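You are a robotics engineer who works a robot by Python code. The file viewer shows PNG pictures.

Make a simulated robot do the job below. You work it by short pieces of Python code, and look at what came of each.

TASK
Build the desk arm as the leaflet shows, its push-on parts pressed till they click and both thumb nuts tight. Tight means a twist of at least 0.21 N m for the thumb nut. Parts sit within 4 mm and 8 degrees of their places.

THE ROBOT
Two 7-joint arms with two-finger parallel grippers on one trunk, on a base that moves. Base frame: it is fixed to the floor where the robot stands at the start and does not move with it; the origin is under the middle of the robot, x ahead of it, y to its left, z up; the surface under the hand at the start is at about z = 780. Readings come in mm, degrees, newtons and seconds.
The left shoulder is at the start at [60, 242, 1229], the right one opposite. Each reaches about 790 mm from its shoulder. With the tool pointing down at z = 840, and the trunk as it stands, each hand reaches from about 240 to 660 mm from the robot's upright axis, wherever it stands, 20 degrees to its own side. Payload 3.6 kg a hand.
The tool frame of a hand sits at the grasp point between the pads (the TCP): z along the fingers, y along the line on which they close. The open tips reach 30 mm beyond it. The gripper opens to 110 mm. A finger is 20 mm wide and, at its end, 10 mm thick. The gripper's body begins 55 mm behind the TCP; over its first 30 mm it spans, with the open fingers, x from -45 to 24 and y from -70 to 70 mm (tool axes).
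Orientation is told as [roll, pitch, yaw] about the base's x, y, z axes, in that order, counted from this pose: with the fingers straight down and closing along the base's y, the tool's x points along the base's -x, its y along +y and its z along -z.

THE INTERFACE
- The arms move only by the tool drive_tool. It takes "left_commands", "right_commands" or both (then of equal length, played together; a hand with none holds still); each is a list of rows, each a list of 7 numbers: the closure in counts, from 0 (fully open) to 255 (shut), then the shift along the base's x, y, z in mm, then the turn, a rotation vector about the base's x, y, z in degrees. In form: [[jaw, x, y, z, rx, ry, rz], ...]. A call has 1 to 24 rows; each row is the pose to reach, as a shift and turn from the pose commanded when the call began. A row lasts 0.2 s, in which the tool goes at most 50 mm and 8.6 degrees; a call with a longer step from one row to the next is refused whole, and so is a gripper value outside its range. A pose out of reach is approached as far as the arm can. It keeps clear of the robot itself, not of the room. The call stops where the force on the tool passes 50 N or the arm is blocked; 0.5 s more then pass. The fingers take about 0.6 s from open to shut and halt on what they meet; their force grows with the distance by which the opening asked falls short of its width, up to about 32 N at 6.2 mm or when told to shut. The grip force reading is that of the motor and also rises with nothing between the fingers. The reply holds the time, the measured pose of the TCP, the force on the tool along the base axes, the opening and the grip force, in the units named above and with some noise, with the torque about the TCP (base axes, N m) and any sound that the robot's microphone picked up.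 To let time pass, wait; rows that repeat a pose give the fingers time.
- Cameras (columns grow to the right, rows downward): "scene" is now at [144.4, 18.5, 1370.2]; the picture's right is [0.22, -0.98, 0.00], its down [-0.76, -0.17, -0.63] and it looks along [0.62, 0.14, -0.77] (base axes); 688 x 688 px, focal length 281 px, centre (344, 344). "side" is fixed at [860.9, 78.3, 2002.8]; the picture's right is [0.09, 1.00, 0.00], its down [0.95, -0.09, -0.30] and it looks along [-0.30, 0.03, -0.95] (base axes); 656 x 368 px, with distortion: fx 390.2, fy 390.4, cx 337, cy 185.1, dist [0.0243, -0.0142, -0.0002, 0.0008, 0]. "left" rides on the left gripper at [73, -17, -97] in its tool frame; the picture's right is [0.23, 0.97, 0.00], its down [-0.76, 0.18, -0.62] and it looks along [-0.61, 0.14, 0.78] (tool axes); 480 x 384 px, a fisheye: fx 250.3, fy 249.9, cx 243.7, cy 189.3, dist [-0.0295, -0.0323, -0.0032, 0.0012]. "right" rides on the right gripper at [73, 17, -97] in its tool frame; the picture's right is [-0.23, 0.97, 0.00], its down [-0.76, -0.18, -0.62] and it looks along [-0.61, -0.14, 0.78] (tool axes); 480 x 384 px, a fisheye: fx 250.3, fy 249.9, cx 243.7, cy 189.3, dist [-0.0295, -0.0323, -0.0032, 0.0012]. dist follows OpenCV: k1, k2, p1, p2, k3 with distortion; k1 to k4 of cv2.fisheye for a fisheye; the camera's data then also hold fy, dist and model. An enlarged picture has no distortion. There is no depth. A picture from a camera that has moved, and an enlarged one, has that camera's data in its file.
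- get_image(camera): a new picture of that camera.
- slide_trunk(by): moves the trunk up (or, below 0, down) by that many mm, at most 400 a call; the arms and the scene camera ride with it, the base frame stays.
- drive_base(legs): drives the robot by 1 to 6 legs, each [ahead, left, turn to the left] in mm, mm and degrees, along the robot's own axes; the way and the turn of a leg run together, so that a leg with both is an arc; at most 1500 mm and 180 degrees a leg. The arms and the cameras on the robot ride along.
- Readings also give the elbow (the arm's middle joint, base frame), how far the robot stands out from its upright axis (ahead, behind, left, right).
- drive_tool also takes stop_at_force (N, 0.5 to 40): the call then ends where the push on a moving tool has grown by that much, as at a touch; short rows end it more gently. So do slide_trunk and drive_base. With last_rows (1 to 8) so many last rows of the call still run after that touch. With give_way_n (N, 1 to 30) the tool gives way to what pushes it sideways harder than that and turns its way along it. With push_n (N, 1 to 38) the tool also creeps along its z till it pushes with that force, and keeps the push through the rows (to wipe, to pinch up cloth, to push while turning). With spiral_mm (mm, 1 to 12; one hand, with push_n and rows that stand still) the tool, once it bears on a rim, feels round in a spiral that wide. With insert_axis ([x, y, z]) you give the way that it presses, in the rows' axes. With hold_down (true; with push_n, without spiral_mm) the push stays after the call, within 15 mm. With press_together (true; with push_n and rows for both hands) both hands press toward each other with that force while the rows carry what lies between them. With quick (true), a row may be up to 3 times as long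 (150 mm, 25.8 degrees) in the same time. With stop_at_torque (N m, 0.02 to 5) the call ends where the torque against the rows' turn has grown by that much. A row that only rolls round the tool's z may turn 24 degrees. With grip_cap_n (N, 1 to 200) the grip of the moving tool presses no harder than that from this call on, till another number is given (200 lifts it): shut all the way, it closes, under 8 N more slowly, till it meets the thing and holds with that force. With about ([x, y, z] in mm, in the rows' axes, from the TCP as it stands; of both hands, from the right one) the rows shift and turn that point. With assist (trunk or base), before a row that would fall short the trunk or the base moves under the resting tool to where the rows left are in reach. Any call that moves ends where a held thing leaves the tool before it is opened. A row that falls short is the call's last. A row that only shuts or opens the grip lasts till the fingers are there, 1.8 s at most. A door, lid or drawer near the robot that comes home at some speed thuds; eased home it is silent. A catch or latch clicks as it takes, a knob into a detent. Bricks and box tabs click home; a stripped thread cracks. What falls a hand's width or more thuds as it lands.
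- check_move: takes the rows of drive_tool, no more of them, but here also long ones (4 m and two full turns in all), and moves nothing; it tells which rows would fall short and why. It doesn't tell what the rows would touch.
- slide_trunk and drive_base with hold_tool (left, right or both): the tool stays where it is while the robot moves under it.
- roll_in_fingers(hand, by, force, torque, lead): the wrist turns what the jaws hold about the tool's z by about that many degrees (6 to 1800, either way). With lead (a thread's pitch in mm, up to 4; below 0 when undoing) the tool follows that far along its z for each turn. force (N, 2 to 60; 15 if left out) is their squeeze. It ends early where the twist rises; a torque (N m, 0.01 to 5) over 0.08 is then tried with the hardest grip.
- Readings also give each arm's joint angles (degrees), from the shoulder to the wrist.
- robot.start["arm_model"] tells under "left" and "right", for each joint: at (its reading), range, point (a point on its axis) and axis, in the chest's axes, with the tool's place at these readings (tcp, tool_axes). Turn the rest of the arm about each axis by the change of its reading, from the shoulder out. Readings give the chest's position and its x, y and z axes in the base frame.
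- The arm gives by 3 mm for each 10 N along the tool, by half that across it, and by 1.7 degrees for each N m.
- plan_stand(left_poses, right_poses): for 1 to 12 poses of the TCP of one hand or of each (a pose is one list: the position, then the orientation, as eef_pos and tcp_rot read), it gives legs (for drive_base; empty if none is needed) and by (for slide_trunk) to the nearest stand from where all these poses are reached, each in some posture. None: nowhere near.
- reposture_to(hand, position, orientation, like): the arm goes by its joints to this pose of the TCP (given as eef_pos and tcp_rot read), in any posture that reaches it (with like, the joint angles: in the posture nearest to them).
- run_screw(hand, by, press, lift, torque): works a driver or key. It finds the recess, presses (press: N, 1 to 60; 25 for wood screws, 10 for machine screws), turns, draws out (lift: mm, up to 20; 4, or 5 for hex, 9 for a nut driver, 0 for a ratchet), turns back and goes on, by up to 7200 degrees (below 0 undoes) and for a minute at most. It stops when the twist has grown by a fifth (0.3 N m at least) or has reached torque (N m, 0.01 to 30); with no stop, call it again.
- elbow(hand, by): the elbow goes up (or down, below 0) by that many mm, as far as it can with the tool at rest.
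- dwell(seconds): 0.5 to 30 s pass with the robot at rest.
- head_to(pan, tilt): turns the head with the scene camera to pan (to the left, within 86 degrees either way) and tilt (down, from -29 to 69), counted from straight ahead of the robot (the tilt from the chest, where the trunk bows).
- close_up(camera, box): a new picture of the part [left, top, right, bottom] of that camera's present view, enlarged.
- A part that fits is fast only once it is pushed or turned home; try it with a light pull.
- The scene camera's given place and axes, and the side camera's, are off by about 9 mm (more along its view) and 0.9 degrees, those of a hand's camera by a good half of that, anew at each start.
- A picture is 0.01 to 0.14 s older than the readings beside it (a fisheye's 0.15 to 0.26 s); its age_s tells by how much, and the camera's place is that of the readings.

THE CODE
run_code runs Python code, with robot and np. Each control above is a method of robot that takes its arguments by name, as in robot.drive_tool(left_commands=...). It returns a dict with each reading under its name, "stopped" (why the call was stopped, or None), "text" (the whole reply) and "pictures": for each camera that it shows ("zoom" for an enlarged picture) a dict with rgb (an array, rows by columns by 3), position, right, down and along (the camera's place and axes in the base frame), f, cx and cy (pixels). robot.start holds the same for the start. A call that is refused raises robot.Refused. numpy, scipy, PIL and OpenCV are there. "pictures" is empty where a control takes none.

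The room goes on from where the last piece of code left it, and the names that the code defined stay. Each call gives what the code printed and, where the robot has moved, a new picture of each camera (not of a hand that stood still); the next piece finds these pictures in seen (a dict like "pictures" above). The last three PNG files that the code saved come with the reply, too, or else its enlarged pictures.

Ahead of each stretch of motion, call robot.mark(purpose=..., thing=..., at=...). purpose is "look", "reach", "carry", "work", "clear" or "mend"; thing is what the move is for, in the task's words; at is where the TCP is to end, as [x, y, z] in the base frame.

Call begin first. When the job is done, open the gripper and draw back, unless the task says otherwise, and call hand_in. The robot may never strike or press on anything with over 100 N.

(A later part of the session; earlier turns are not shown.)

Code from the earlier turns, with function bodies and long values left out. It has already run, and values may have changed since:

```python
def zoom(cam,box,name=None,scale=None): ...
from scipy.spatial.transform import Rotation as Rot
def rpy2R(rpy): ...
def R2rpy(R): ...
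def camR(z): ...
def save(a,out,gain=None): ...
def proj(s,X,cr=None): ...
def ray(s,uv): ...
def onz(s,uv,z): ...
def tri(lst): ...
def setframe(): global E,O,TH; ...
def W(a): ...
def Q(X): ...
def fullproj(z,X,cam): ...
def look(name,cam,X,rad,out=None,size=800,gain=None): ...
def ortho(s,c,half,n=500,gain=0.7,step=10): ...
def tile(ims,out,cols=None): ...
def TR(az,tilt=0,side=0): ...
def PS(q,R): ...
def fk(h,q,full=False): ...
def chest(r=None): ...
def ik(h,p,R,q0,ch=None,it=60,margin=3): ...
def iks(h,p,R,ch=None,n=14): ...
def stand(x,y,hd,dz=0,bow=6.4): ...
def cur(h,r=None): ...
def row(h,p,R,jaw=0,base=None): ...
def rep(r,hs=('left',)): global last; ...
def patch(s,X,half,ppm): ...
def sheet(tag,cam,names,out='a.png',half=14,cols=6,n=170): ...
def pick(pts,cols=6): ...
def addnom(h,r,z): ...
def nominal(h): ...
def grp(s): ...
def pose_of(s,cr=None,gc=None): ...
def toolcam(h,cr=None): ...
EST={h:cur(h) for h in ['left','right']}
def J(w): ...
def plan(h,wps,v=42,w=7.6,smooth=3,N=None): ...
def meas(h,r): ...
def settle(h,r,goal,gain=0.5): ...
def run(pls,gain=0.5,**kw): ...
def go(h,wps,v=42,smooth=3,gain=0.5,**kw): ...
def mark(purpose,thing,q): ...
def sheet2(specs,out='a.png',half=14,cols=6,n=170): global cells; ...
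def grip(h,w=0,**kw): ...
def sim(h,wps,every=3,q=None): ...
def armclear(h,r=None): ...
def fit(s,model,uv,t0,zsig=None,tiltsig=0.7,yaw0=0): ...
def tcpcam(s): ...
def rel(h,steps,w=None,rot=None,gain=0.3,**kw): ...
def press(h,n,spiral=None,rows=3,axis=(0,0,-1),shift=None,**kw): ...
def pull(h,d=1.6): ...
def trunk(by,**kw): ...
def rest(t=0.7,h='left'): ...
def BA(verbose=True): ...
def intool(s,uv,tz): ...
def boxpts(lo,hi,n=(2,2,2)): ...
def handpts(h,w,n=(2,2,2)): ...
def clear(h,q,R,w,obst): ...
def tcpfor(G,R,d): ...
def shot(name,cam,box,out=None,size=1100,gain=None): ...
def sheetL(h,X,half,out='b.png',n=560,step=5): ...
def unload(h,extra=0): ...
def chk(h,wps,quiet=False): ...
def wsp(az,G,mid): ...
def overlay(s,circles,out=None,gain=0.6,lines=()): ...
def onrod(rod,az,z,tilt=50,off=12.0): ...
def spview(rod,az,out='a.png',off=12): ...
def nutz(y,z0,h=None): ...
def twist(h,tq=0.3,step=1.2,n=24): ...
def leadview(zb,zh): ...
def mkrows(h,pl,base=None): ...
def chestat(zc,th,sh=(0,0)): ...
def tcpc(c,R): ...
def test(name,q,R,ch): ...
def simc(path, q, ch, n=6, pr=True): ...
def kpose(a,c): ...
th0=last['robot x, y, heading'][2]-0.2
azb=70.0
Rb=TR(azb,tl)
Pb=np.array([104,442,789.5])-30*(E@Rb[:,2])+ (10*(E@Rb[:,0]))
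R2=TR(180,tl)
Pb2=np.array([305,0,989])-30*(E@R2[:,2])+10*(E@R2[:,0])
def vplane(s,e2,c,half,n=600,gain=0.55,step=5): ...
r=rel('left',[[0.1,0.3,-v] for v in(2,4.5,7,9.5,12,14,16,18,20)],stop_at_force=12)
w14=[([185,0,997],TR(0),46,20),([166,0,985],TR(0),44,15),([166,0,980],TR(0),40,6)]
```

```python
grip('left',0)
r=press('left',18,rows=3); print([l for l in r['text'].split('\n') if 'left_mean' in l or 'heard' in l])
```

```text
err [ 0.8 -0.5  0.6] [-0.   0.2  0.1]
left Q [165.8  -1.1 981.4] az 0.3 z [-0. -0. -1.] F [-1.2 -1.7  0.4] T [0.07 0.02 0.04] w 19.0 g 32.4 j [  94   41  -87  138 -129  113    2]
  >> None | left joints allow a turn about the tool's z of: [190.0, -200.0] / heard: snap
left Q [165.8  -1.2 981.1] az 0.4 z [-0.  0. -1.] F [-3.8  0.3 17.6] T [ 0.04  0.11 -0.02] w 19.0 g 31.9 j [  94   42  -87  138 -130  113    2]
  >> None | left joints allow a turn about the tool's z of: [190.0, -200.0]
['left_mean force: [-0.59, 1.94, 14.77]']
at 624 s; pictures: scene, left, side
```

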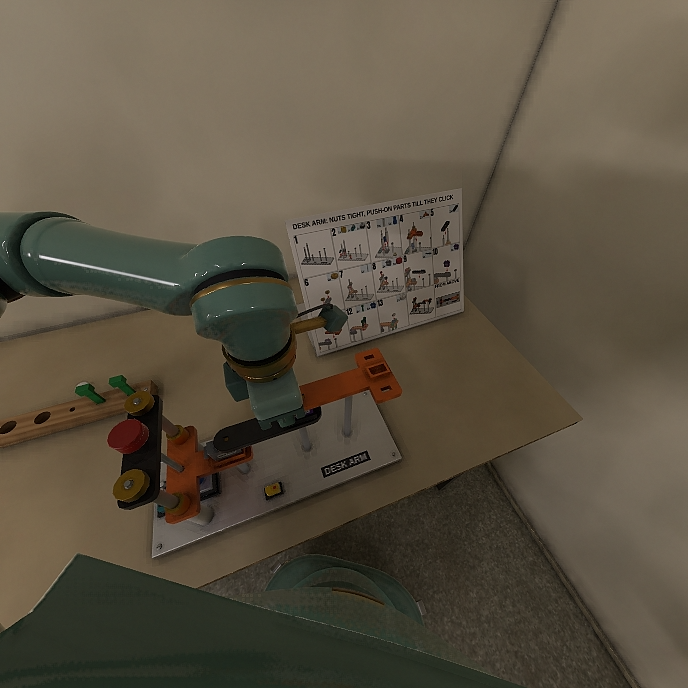

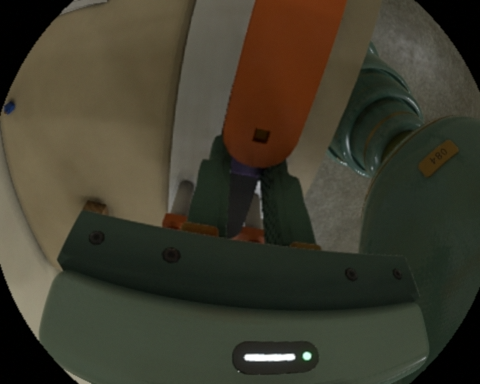

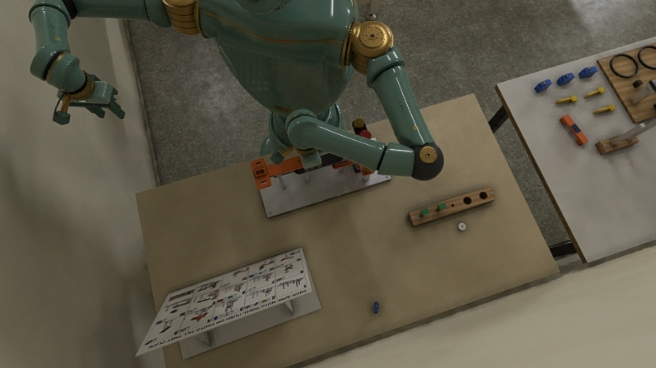

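```python
r=robot.drive_tool(left_commands=[[255,0,0,v,0,0,0] for v in(2.5,4.3,4.3)]); settle('left',r,None); rep(r,('left',))
p0=Q(EST['left'][0])
w13=[(p0+[-2,0,40],TR(0),40,25),([165,70,1030],TR(12,3),38),([130,260,950],TR(48,14),34),(Pb+[-4,-12,50],Rb,32),(Pb+[0,0,28],Rb,32,15)]
chk('left',w13+[(Pb,Rb,30)]); q=sim('left',w13+[(Pb,Rb,30)],4)
for zc in(1235,1265):
    ch=chestat(zc,th0); dz=zc-1175; print(zc)
    q2,e,el=ik('left',W(Pb+[0,0,dz]),Rb,q,ch,margin=1)
    q2=simc([(Pb+[0,0,dz],Rb),([130,290,990],TR(90,15)),([230,80,1065],TR(140,17)),(Pb2+[0,0,20],R2),(Pb2,R2)],q2,ch)
```

```text
left Q [165.8  -1.2 981.2] az 0.3 z [-0.  0. -1.] F [-3.3 -0.8  6.1] T [-0.02  0.03 -0.01] w 19.0 g 31.7 j [  94   42  -87  138 -129  113    2]
  >> None | left joints allow a turn about the tool's z of: [190.0, -200.0]
left 18 rows: every row is in reach
0 [165.  -1. 989.] [  95.   42.  -86.  138. -128.  114.    2.] e0.000 [ -76.  157. 1165.]
4 [ 160.   88. 1019.] [  98.   52.  -83.  129. -126.  113.   -3.] e0.000 [-133.  148. 1179.]
8 [135. 233. 961.] [  87.   60.  -81.  109. -133.   97.    5.] e0.000 [-174.  133. 1146.]
12 [109. 375. 896.] [  79.   52.  -78.   77. -133.   81.    8.] e0.000 [-138.  140. 1113.]
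16 [103. 441. 832.] [  75.   38.  -75.   45. -129.   68.    2.] e0.000 [ -69.  142. 1081.]
17 [104. 441. 821.] [  74.   37.  -74.   42. -129.   67.    1.] e0.000 [ -62.  141. 1076.]
1235
   [130 290 990] [  84.   51.  -82.   93. -144.  101.   44.] 0.0 [-138.  134. 1189.]
   [ 230   80 1065] [  93.   26.  -83.  108. -156.  147.  105.] 0.0 [   0.  138. 1219.]
   [ 306.   -0. 1041.] [  86.    6.  -80.   89. -163.  160.  137.] 0.0001 [ 100.   93. 1179.]
   [ 306.   -0. 1021.] [  83.    6.  -80.   89. -163.  157.  139.] 0.0001 [  98.   91. 1166.]
1265
   [130 290 990] [  79.   49.  -83.   89. -144.   96.   45.] 0.0 [-134.  127. 1206.]
   [ 230   80 1065] [  88.   26.  -85.  107. -157.  143.  106.] 0.0 [  -3.  131. 1230.]
   [ 306.   -0. 1041.] [  81.    5.  -80.   87. -163.  155.  138.] 0.0002 [  95.   83. 1191.]
   [ 306.   -0. 1021.] [  78.    5.  -81.   86. -163.  152.  140.] 0.0001 [  93.   80. 1178.]
at 625 s; pictures: scene, side
```

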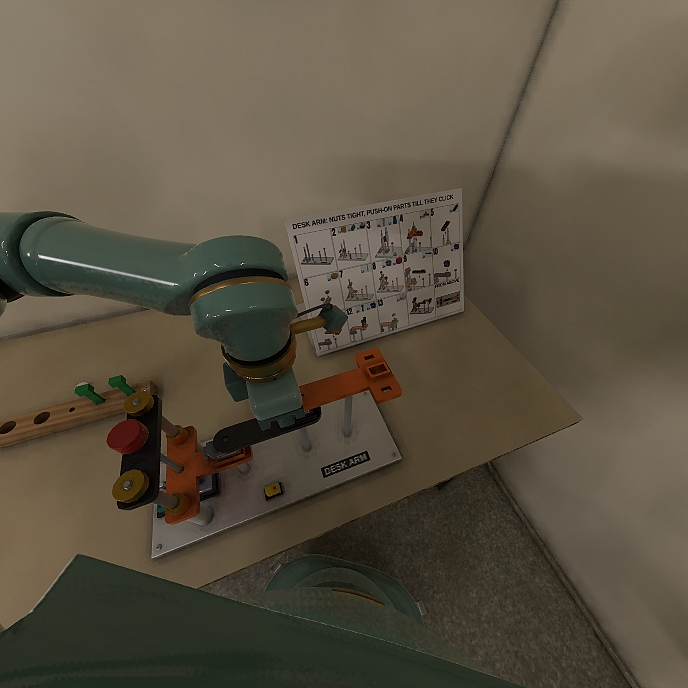

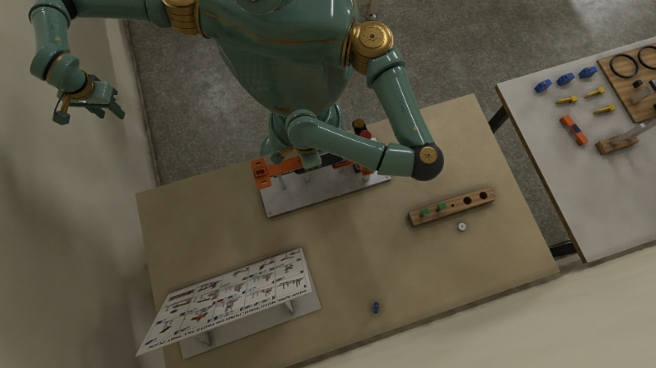

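```python
tl=18; Rb=TR(azb,tl); Pb=np.array([104,442,789.5])-30*(E@Rb[:,2])+ (10*(E@Rb[:,0])); print(Pb)
w13=[(p0+[-2,0,40],TR(0),40,25),([165,70,1030],TR(12,3),38),([130,260,950],TR(48,13),34),(Pb+[-4,-12,55],Rb,32),(Pb+[0,0,34],Rb,32,15)]
if chk('left',w13+[(Pb,Rb,30)]):
    mark('clear','purple servo',p0+[-2,0,40]); grip('left',34)
    mark('reach','blue servo',Pb)
    go('left',w13); armclear('left'); rest(0.8)
    look('held','left',W([104,442,800]),30,'a.png',size=700); print('tcp',Q(tcpcam('held')[0]).round(1))
    look('s1','scene',W([305,0,985]),55,'c.png',size=900); look('s2','side',W([305,0,985]),50,size=1100)
    tile([ortho('held',[104,442,802],22,500,step=5),ortho('s1',[305,0,986],22,500,step=5),ortho('s2',[305,0,986],22,500,step=5)],'b.png')
```

```text
[104.08 442.23 821.12]
left 18 rows: every row is in reach
   err [ 0.4  0.5 -0.2] [-0.1 -0.   0. ]
left Q [166.2  -0.6 981. ] az 0.3 z [-0. -0. -1.] F [-0.  -0.2 -0.4] T [-0.01 -0.04  0.  ] w 33.8 g 0.1 j [  94   42  -87  138 -129  113    2]
  >> None | left joints allow a turn about the tool's z of: [190.0, -200.0]
   err [-1.1  1.7 -3.2] [-0.3 -0.1  0. ]
left Q [103.  444.  851.9] az 70.0 z [ 0.11  0.29 -0.95] F [ 0.3 -0.5  0.2] T [-0.02  0.02  0.  ] w 32.2 g 0.0 j [  78   38  -75   44 -129   74   -1]
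  >> None | left joints allow a turn about the tool's z of: [170.0, -180.0]
elbow [ -66.  145. 1089.] wrist [  83.  388. 1035.] forearm axis to rods [225. 146.]
   err [-0.3  0.7 -1.7] [-0.1 -0.1  0. ]
left Q [103.3 443.8 851.8] az 70.0 z [ 0.11  0.29 -0.95] F [-0.3  0.6  0.1] T [ 0.03 -0.01 -0.03] w 32.2 g 0.0 j [  78   38  -75   44 -129   74   -1]
tcp [103.4 443.5 852.5]
at 631 s; pictures: scene, left, side, a.png, c.png, b.png
```

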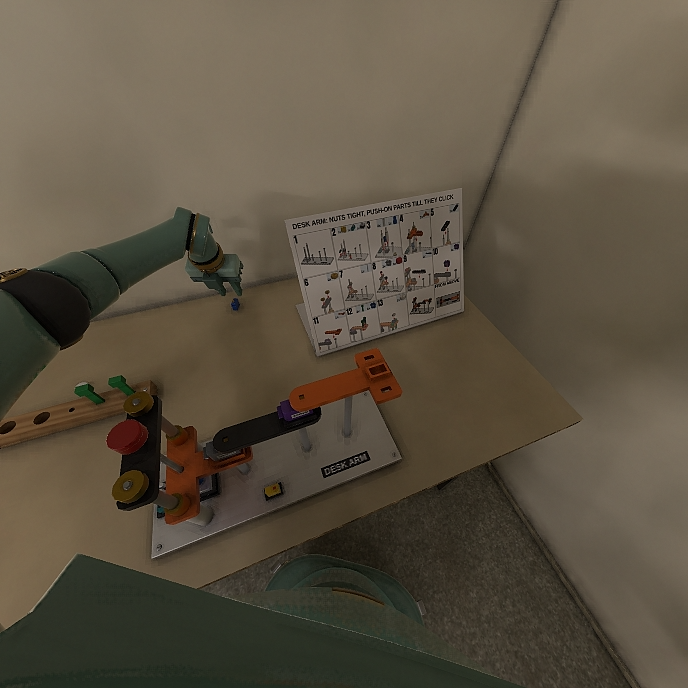

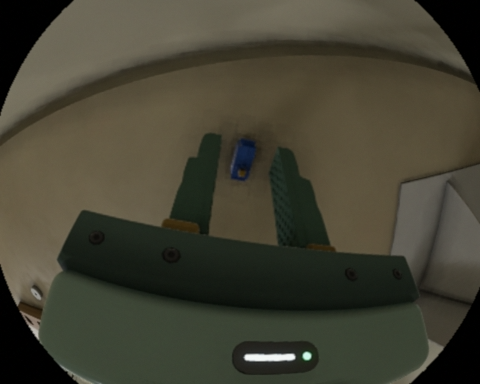

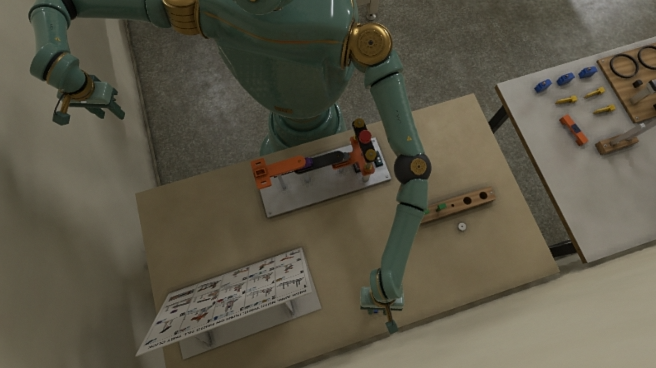

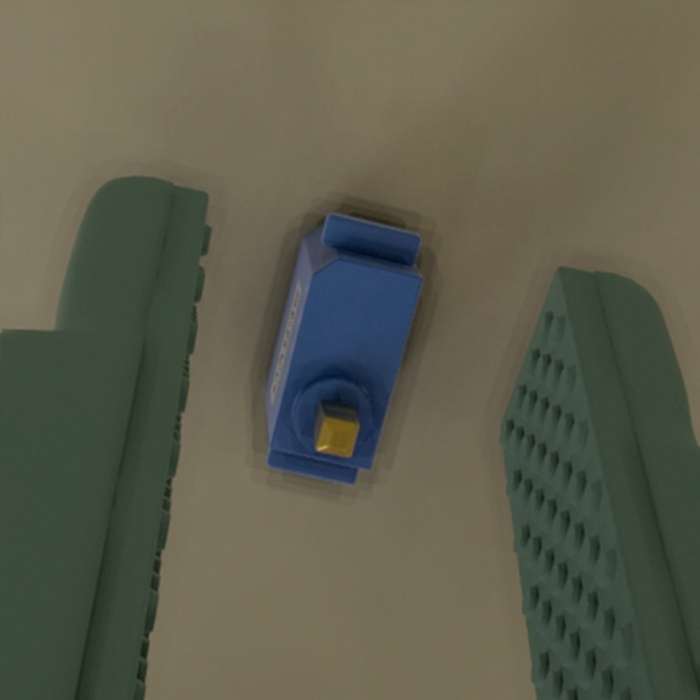

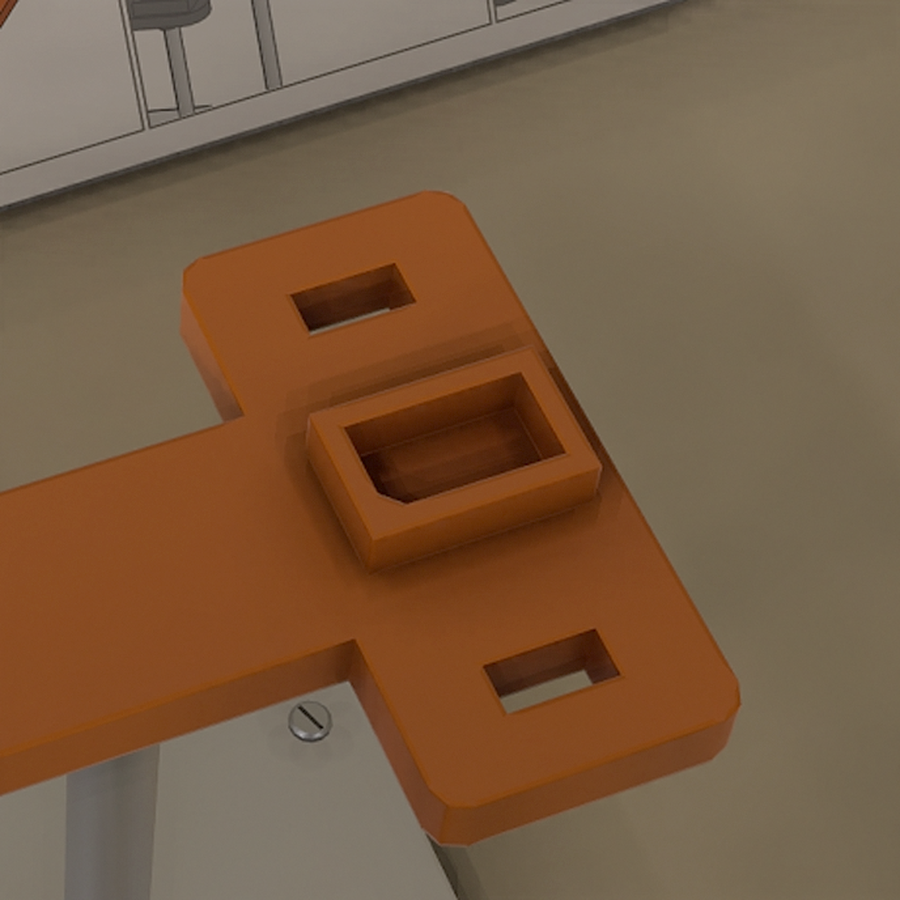

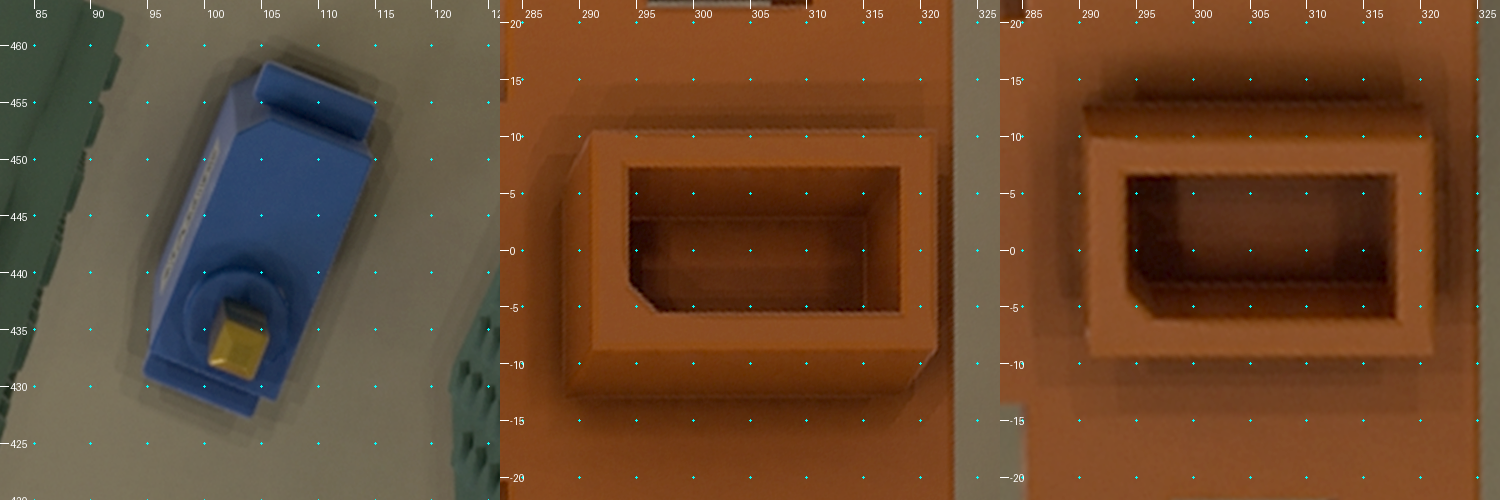

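```python
Rb=TR(69,18); Pb=np.array([101.9,434.0,821.8])
w15=[(Pb+[0,0,10],Rb,26,14),(Pb,Rb,24,6)]
if chk('left',w15):
    go('left',w15); rest(0.4); grip('left',0)
    look('held','left',W([104,442,800]),30,'a.png',size=700); print('tcp',Q(tcpcam('held')[0]).round(1)); bp,bR=EST['left']
    tile([ortho('held',[104,442,802],22,600,step=5)],'b.png')
```

```text
left 6 rows: every row is in reach
   err [0.8 1.3 0.5] [ 0.1 -0.1  0. ]
left Q [102.7 435.3 822.3] az 69.0 z [ 0.11  0.29 -0.95] F [ 0.5 -0.  -0.6] T [ 0.01 -0.01  0.01] w 25.0 g 0.0 j [  75   38  -75   44 -128   70    0]
  >> None | left joints allow a turn about the tool's z of: [170.0, -180.0]
Traceback (most recent call last):
  File "code162", line 4, in <module>
    go('left',w15); rest(0.4); grip('left',0)
                    ~~~~^^^^^
  File "code36", line 3, in rest
    r=robot.dwell(seconds=t); settle(h,r,EST[h],0.6); return rep(r,(h,))
Refused: 0.4 is not a number from 0.5 to 30
at 632 s; pictures: scene, left, side
```

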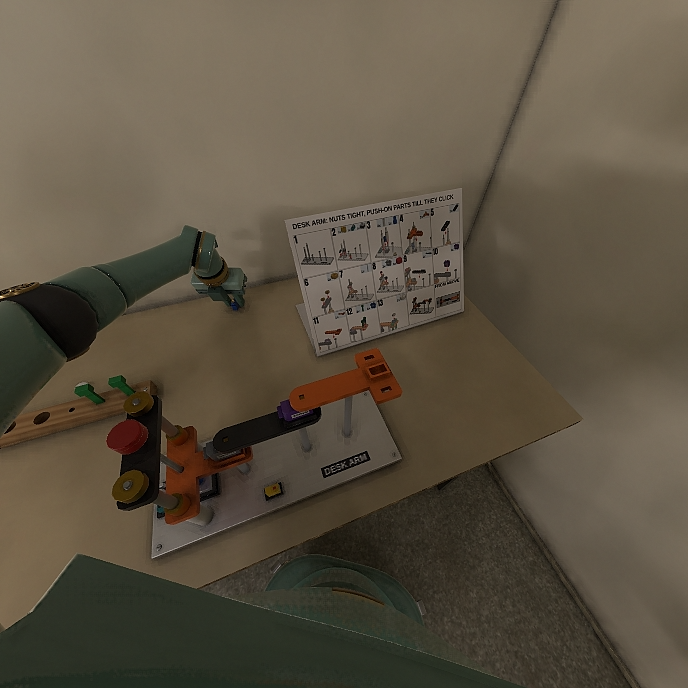

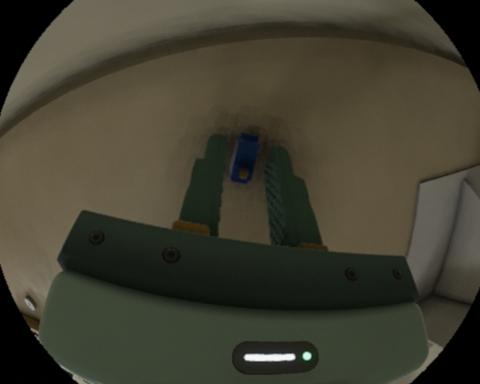

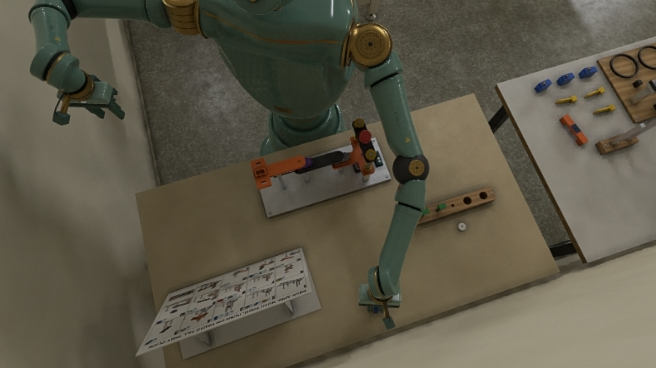

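```python
grip('left',0)
look('held','left',W([104,442,800]),30,'a.png',size=700); print('tcp',Q(tcpcam('held')[0]).round(1)); bp,bR=EST['left']
tile([ortho('held',[104,442,802],22,600,step=5)],'b.png')
```

```text
err [0.5 0.5 0.1] [0.1 0.4 0.1]
left Q [102.8 435.2 822.1] az 69.1 z [ 0.1   0.29 -0.95] F [0.  0.5 0.4] T [0.01 0.01 0.03] w 11.1 g 32.1 j [  75   38  -75   44 -129   70    0]
  >> None | left joints allow a turn about the tool's z of: [170.0, -180.0]
tcp [102.5 434.8 822.1]
at 633 s; pictures: scene, left, side, a.png, b.png
```

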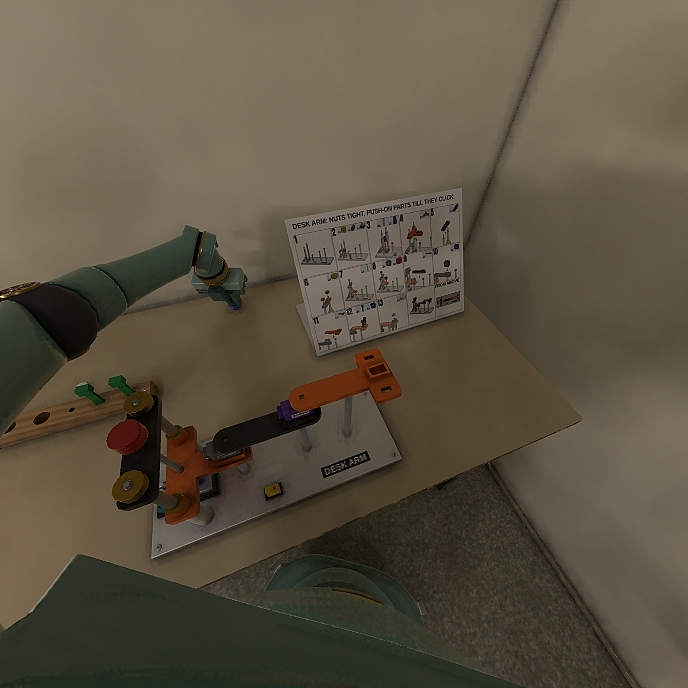

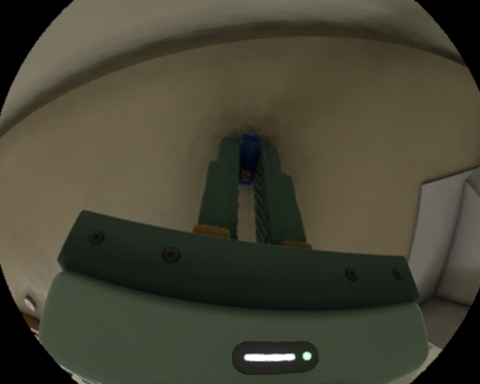

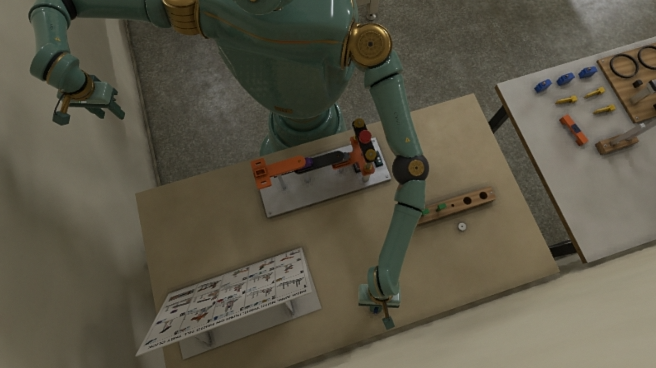

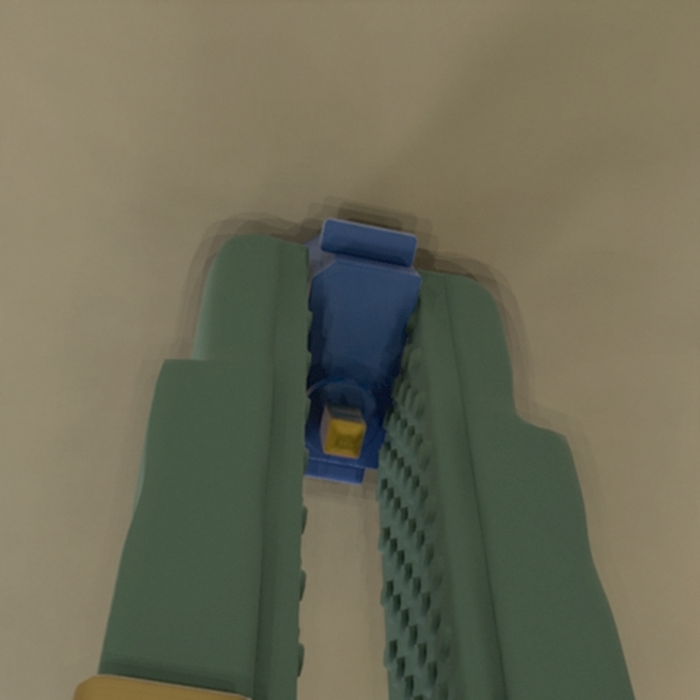

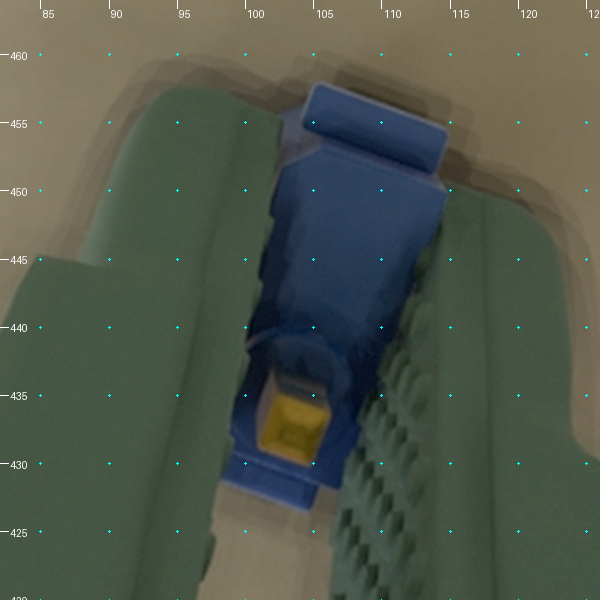

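```python
bg=bR.T@(W([105.2,441.15,779.5])-bp); print(bg)
def bpose(turn,c):
    R=Rot.from_euler('z',turn,degrees=True).as_matrix()@bR
    return Q(W(c)-R@bg),R
w16=[([103,430,855],Rb,None,22),([125,300,960],TR(88,14)),([225,90,1065],TR(140,14)),bpose(110.6,[306.1,0.5,1008]),bpose(110.6,[306.1,0.5,978])]
chk('left',w16); q=sim('left',w16,4)
pl=plan('left',w16); print(robot.check_move(left_commands=mkrows('left',pl[::2]))['text'][:900])
```

```text
[-6.63  0.36 42.61]
left 21 rows: every row is in reach
0 [103. 434. 829.] [  75.   39.  -75.   46. -129.   71.    1.] e0.000 [ -72.  144. 1080.]
4 [116. 354. 916.] [  83.   52.  -80.   82. -139.   92.   27.] e0.000 [-134.  145. 1123.]
8 [157. 233. 994.] [  92.   49.  -81.  106. -148.  121.   61.] e0.000 [-118.  153. 1157.]
12 [ 213.  115. 1052.] [  99.   33.  -80.  112. -151.  147.   94.] e0.000 [ -29.  159. 1186.]
16 [ 276.   38. 1057.] [  98.   15.  -78.  101. -157.  162.  121.] e0.000 [  68.  135. 1180.]
20 [ 313.    0. 1021.] [  91.    6.  -78.   93. -160.  162.  139.] e0.000 [ 110.  110. 1144.]
every row is in reach
at 633 s; pictures: scene, side
```

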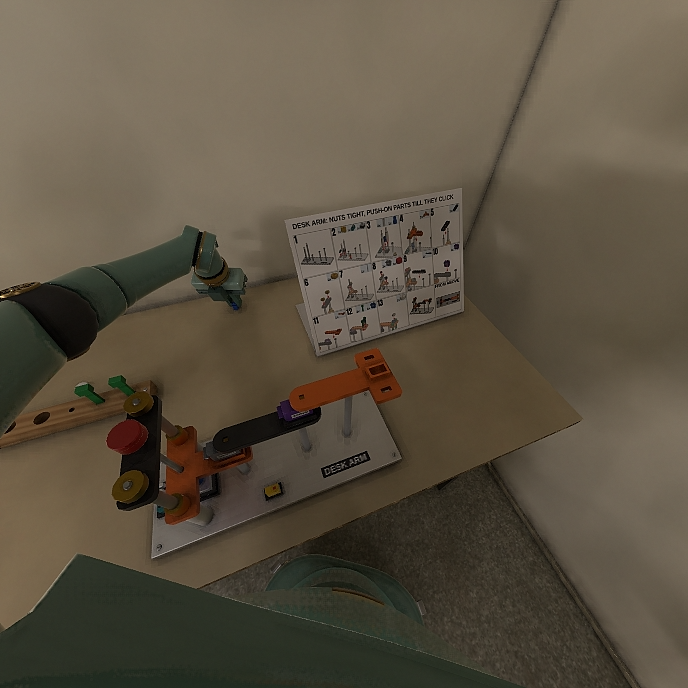

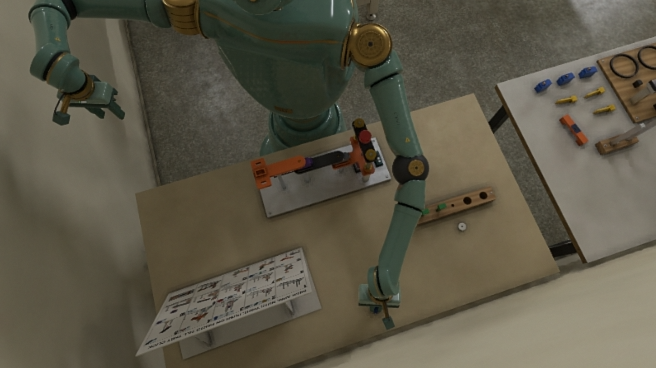

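```python
w16=[([103,430,855],Rb,None,22),([125,300,960],TR(88,14)),([225,90,1062],TR(140,14)),bpose(110.6,[306.1,0.5,1010]),bpose(110.6,[306.1,0.5,997])+(None,12)]
mark('carry','blue servo',bpose(110.6,[306.1,0.5,978.5])[0])
r=go('left',w16); armclear('left')
jj=r['left_joint angles']
if not r['stopped'] and (jj[5]>156 or jj[4]<-158):
    g=EST['left']; r=robot.elbow(hand='left',by=55); settle('left',r,g,0.6); rep(r,('left',)); armclear('left')
rest(0.8)
bq=Q(EST['left'][0]+EST['left'][1]@bg); print('servo bottom',bq.round(1))
look('held','left',W([305,0,1000]),32,'a.png',size=800); look('sc','scene',W([306,0,995]),35,'c.png',size=800)
tile([ortho('held',[303,0,bq[2]+22.5],22,500,step=5),ortho('held',[303,0,bq[2]],22,500,step=5),ortho('held',[303,0,986.5],22,500,step=5),ortho('held',[303,0,978.5],45,500,step=5)],'b.png',2)
```

```text
err [ 0.6  0.2 -0.3] [-0.2  0.1  0. ]
left Q [ 313.6    0.4 1039.3] az 179.7 z [-0.31 -0.   -0.95] F [-0.4  0.8 -0.2] T [ 0.01  0.01 -0.01] w 11.0 g 31.8 j [ 102    6  -86   93 -134  143  154]
  >> None | left joints allow a turn about the tool's z of: [340.0, -30.0]
elbow [ 107.  113. 1194.] wrist [ 372.   -0. 1220.] forearm axis to rods [272. 227.]
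   err [ 0.3 -0.4 -0.5] [-0.1  0.   0. ]
left Q [ 313.6   -0.1 1038.9] az 179.7 z [-0.31 -0.   -0.95] F [ 0.  -0.4  0.2] T [-0.    0.03 -0.02] w 11.0 g 32.1 j [ 102    6  -85   93 -134  143  155]
servo bottom [306.5   0.3 996.6]
at 638 s; pictures: scene, left, side, a.png, c.png, b.png
```

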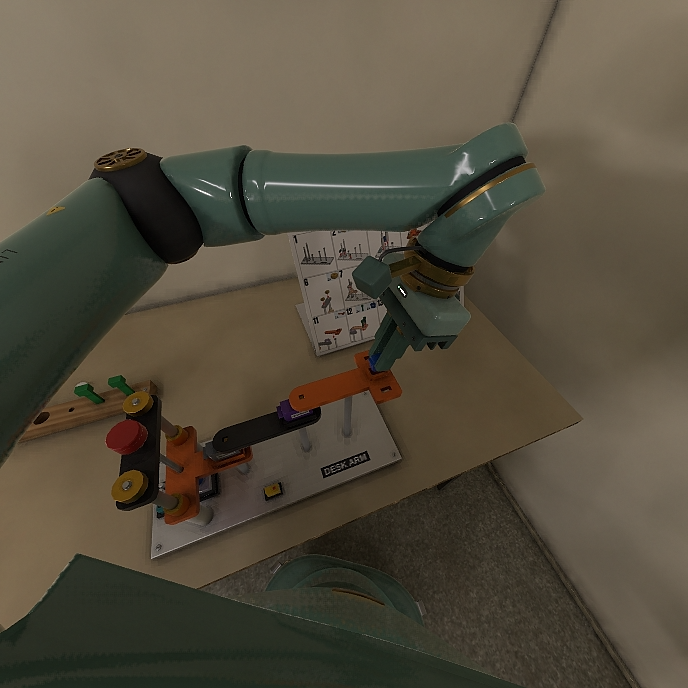

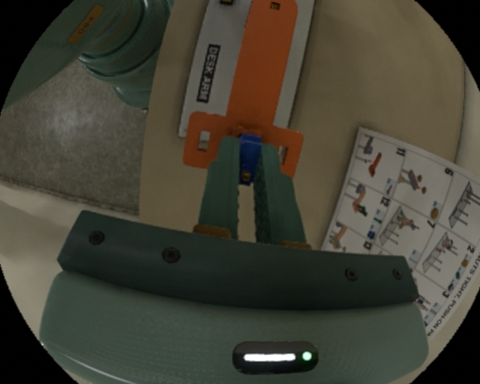

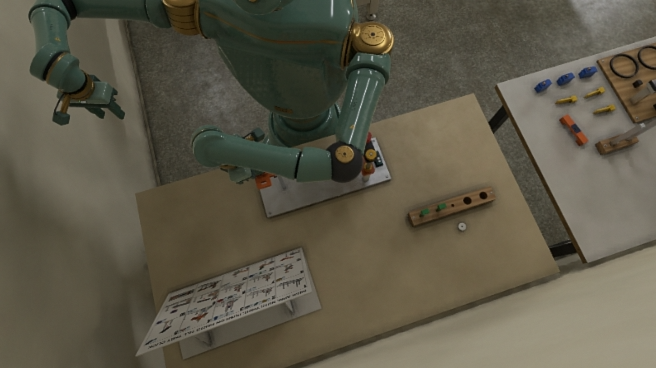

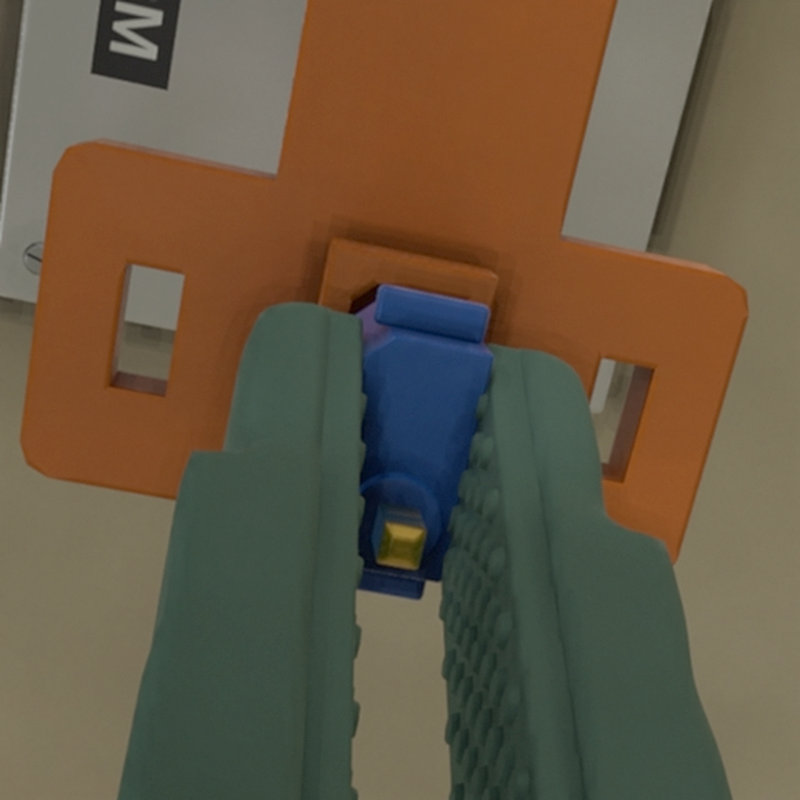

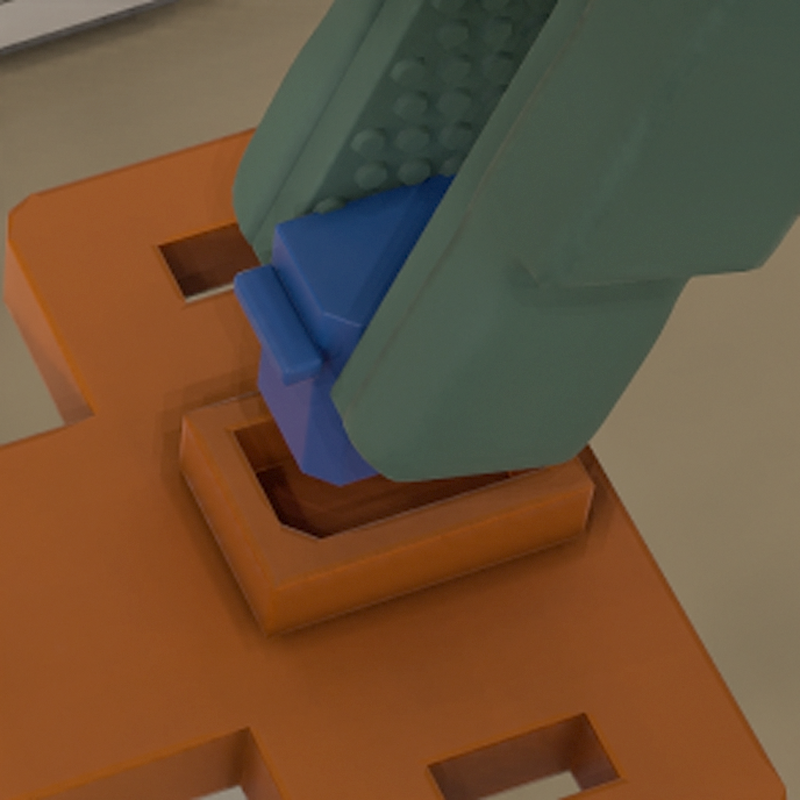

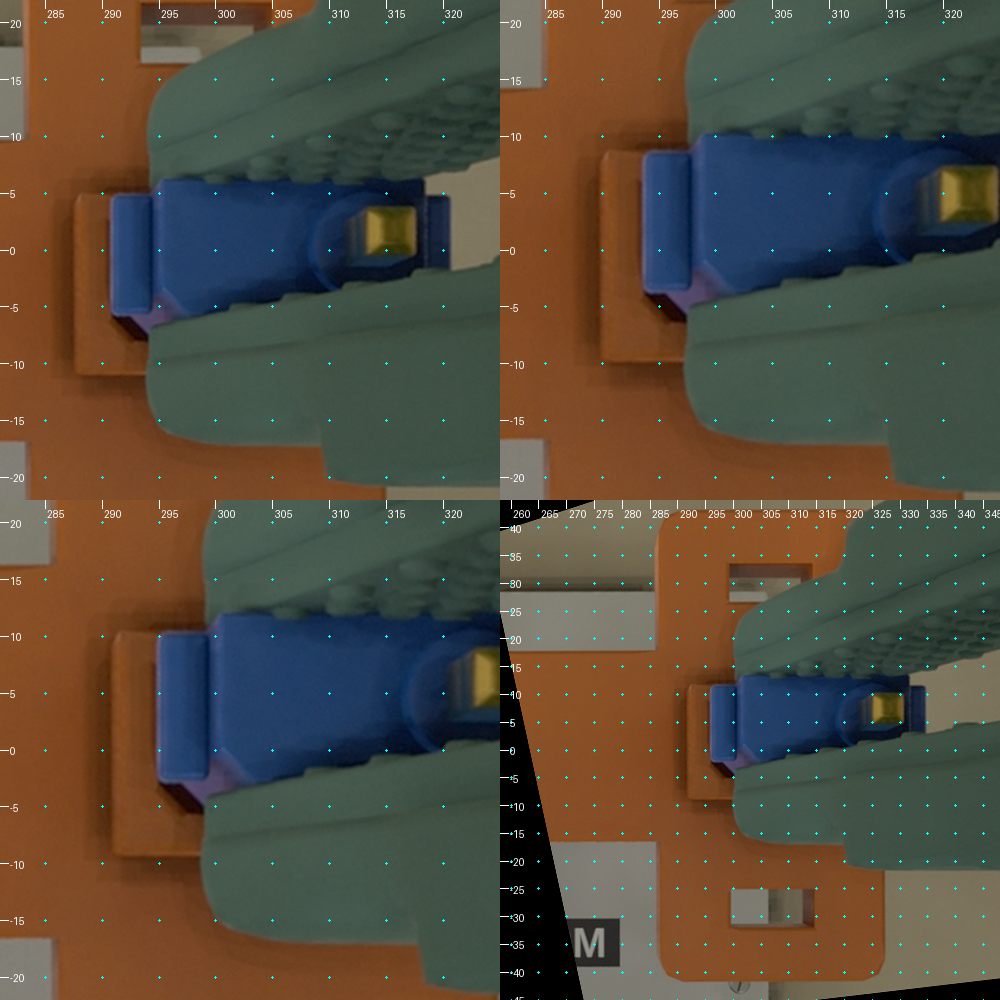

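```python
mark('work','blue servo',bpose(110.6,[306.8,0.7,978.5])[0])
r=rel('left',[[0.3,0.4,-v] for v in(3.5,7,9.5,12,14,15.5,17,18,19,19.8,20.5,21)],stop_at_force=4)
print('servo bottom',Q(EST['left'][0]+EST['left'][1]@bg).round(1))
look('sc','scene',W([306,0,990]),35,'c.png',size=700)
```

```text
err [-0.9  0.9  9.7] [-0.1  0.  -0.1]
left Q [ 312.9    1.4 1027.8] az 179.6 z [-0.31 -0.   -0.95] F [-1.   0.5  0.3] T [-0.    0.04  0.01] w 11.0 g 31.5 j [ 100    6  -86   93 -134  142  155]
  >> stopped in row 5 (left hand): the force on the tool changed by as much as was asked; the commanded pose now lies on the row's line, as far along as the tool got | left joints allow a turn about the tool's z of: [340.0, -30.0] / stopped in row 5 (left hand): the force on the tool changed by as much as was asked; the commanded pose now lies on the row's line, as far along as the tool got
servo bottom [305.9   1.5 985.2]
at 640 s; pictures: scene, left, side, c.png
```

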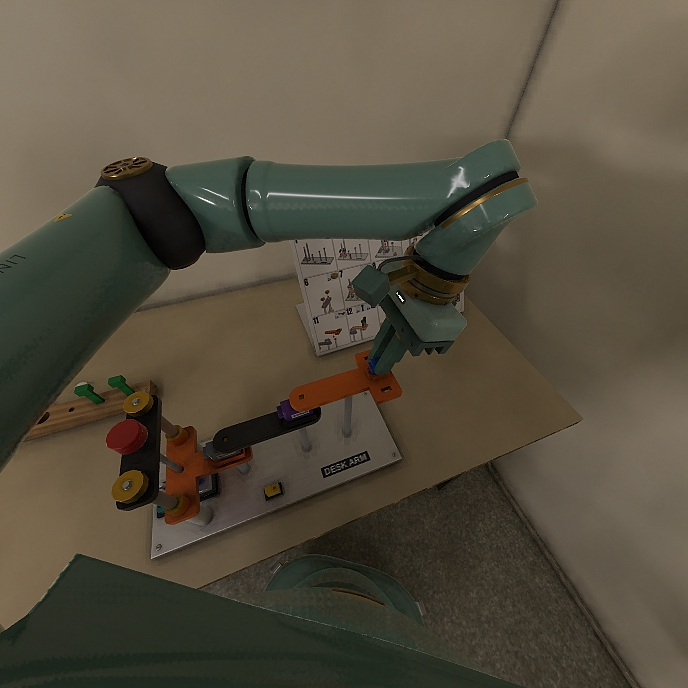

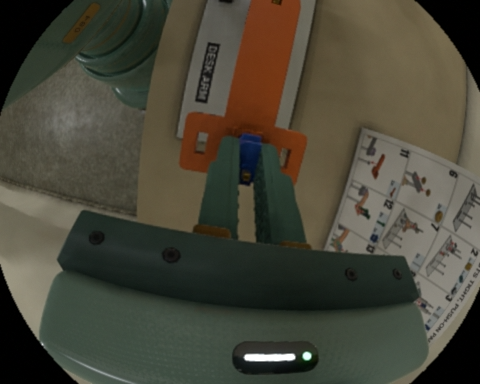

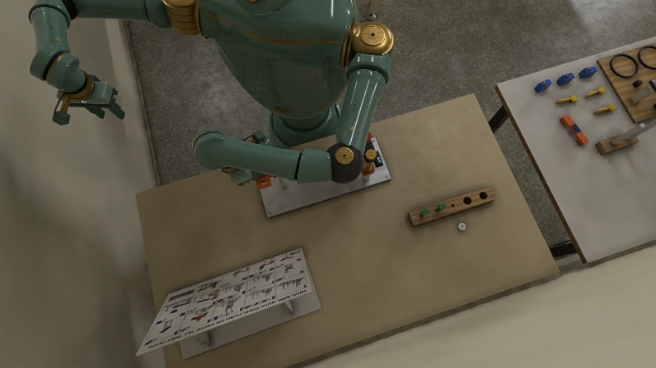

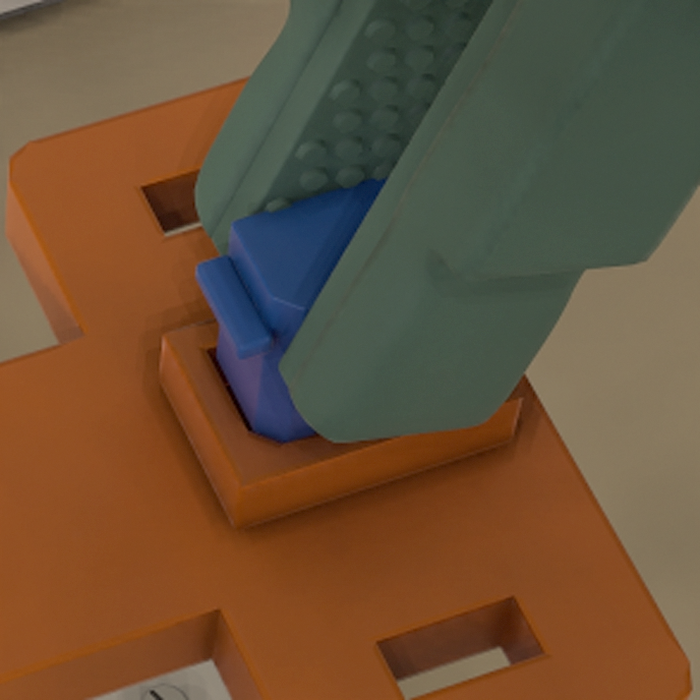

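```python
bq=Q(EST['left'][0]+EST['left'][1]@bg)
look('held','left',W([302,0,995]),24,'a.png',size=800)
look('sc','scene',W([300,0,988]),18,size=800)
tile([ortho('held',[303,0,bq[2]+22.5],18,500,step=5),ortho('held',[303,0,986],18,500,step=5),ortho('sc',[298,0,986],14,500,step=2,gain=0.5)],'b.png')
```

```text
at 640 s; pictures: a.png, b.png
```

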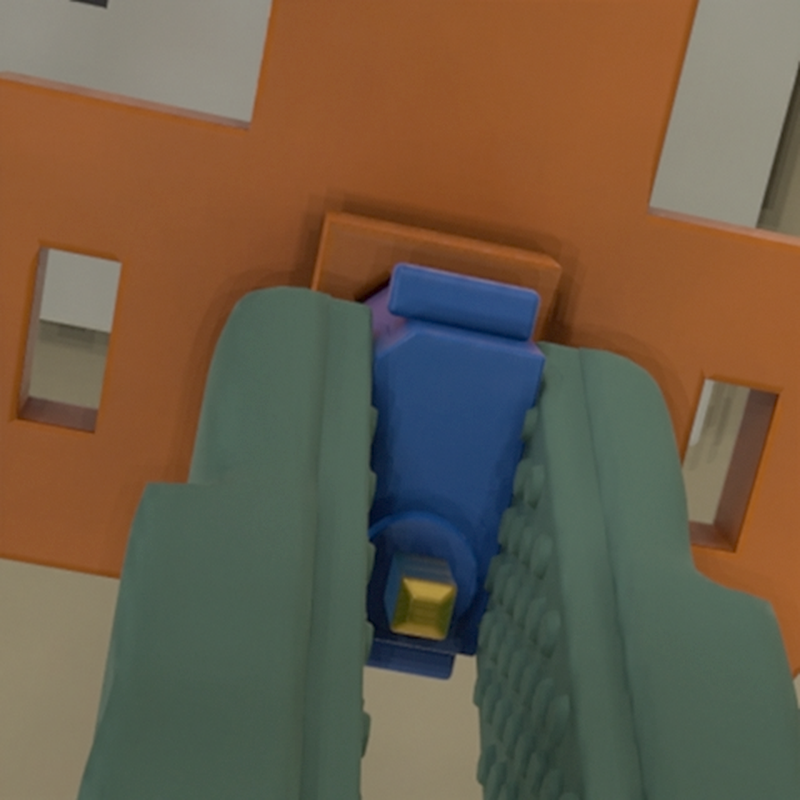

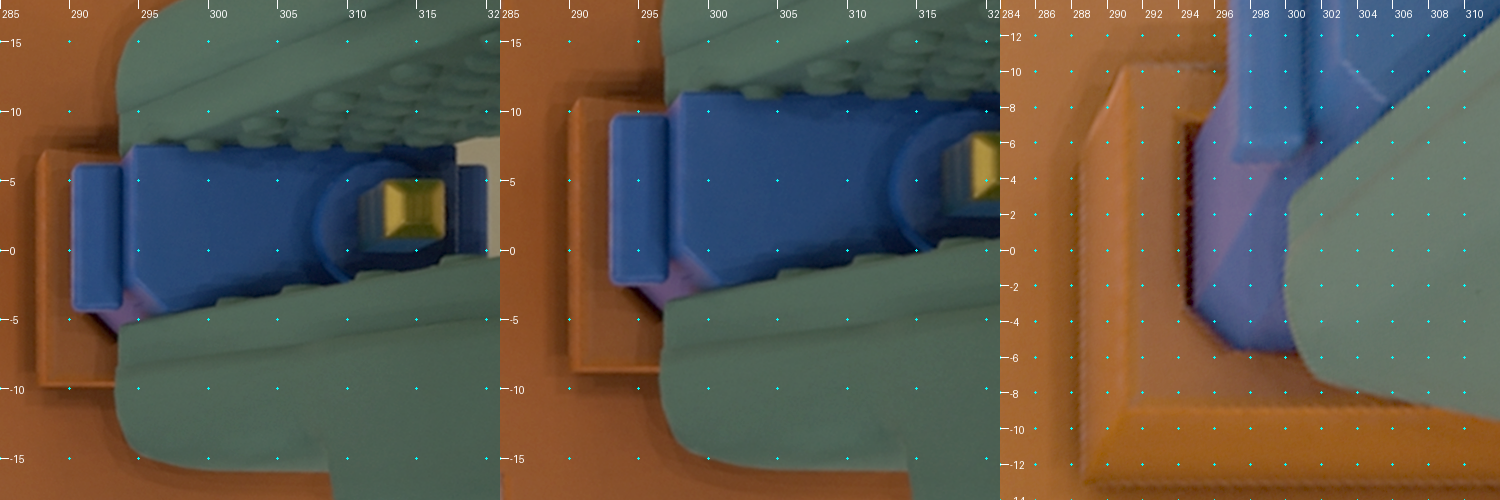

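```python
r=rel('left',[[-0.35,0,0.2]]+[[-0.35,0,-v] for v in(1,2.5,4,5.5,6.5,7.5,8.3,9,9.6)],stop_at_force=5)
print('servo bottom',Q(EST['left'][0]+EST['left'][1]@bg).round(1))
look('sc','scene',W([306,0,990]),30,'c.png',size=700)
```

```text
err [-0.1 -1.7  4. ] [ 0.2  0.4 -0.1]
left Q [ 312.4   -0.3 1022.2] az 179.5 z [-0.32 -0.   -0.95] F [0.2 1.5 1.8] T [ 0.06  0.19 -0.04] w 11.0 g 32.2 j [ 100    6  -86   93 -135  142  156]
  >> stopped in row 10 (left hand): the force on the tool changed by as much as was asked; the commanded pose now lies on the row's line, as far along as the tool got | left joints allow a turn about the tool's z of: [340.0, -30.0] / heard: snap / stopped in row 10 (left hand): the force on the tool changed by as much as was asked; the commanded pose now lies on the row's line, as far along as the tool got
servo bottom [305.2  -0.1 979.7]
at 642 s; pictures: scene, left, side, c.png
```

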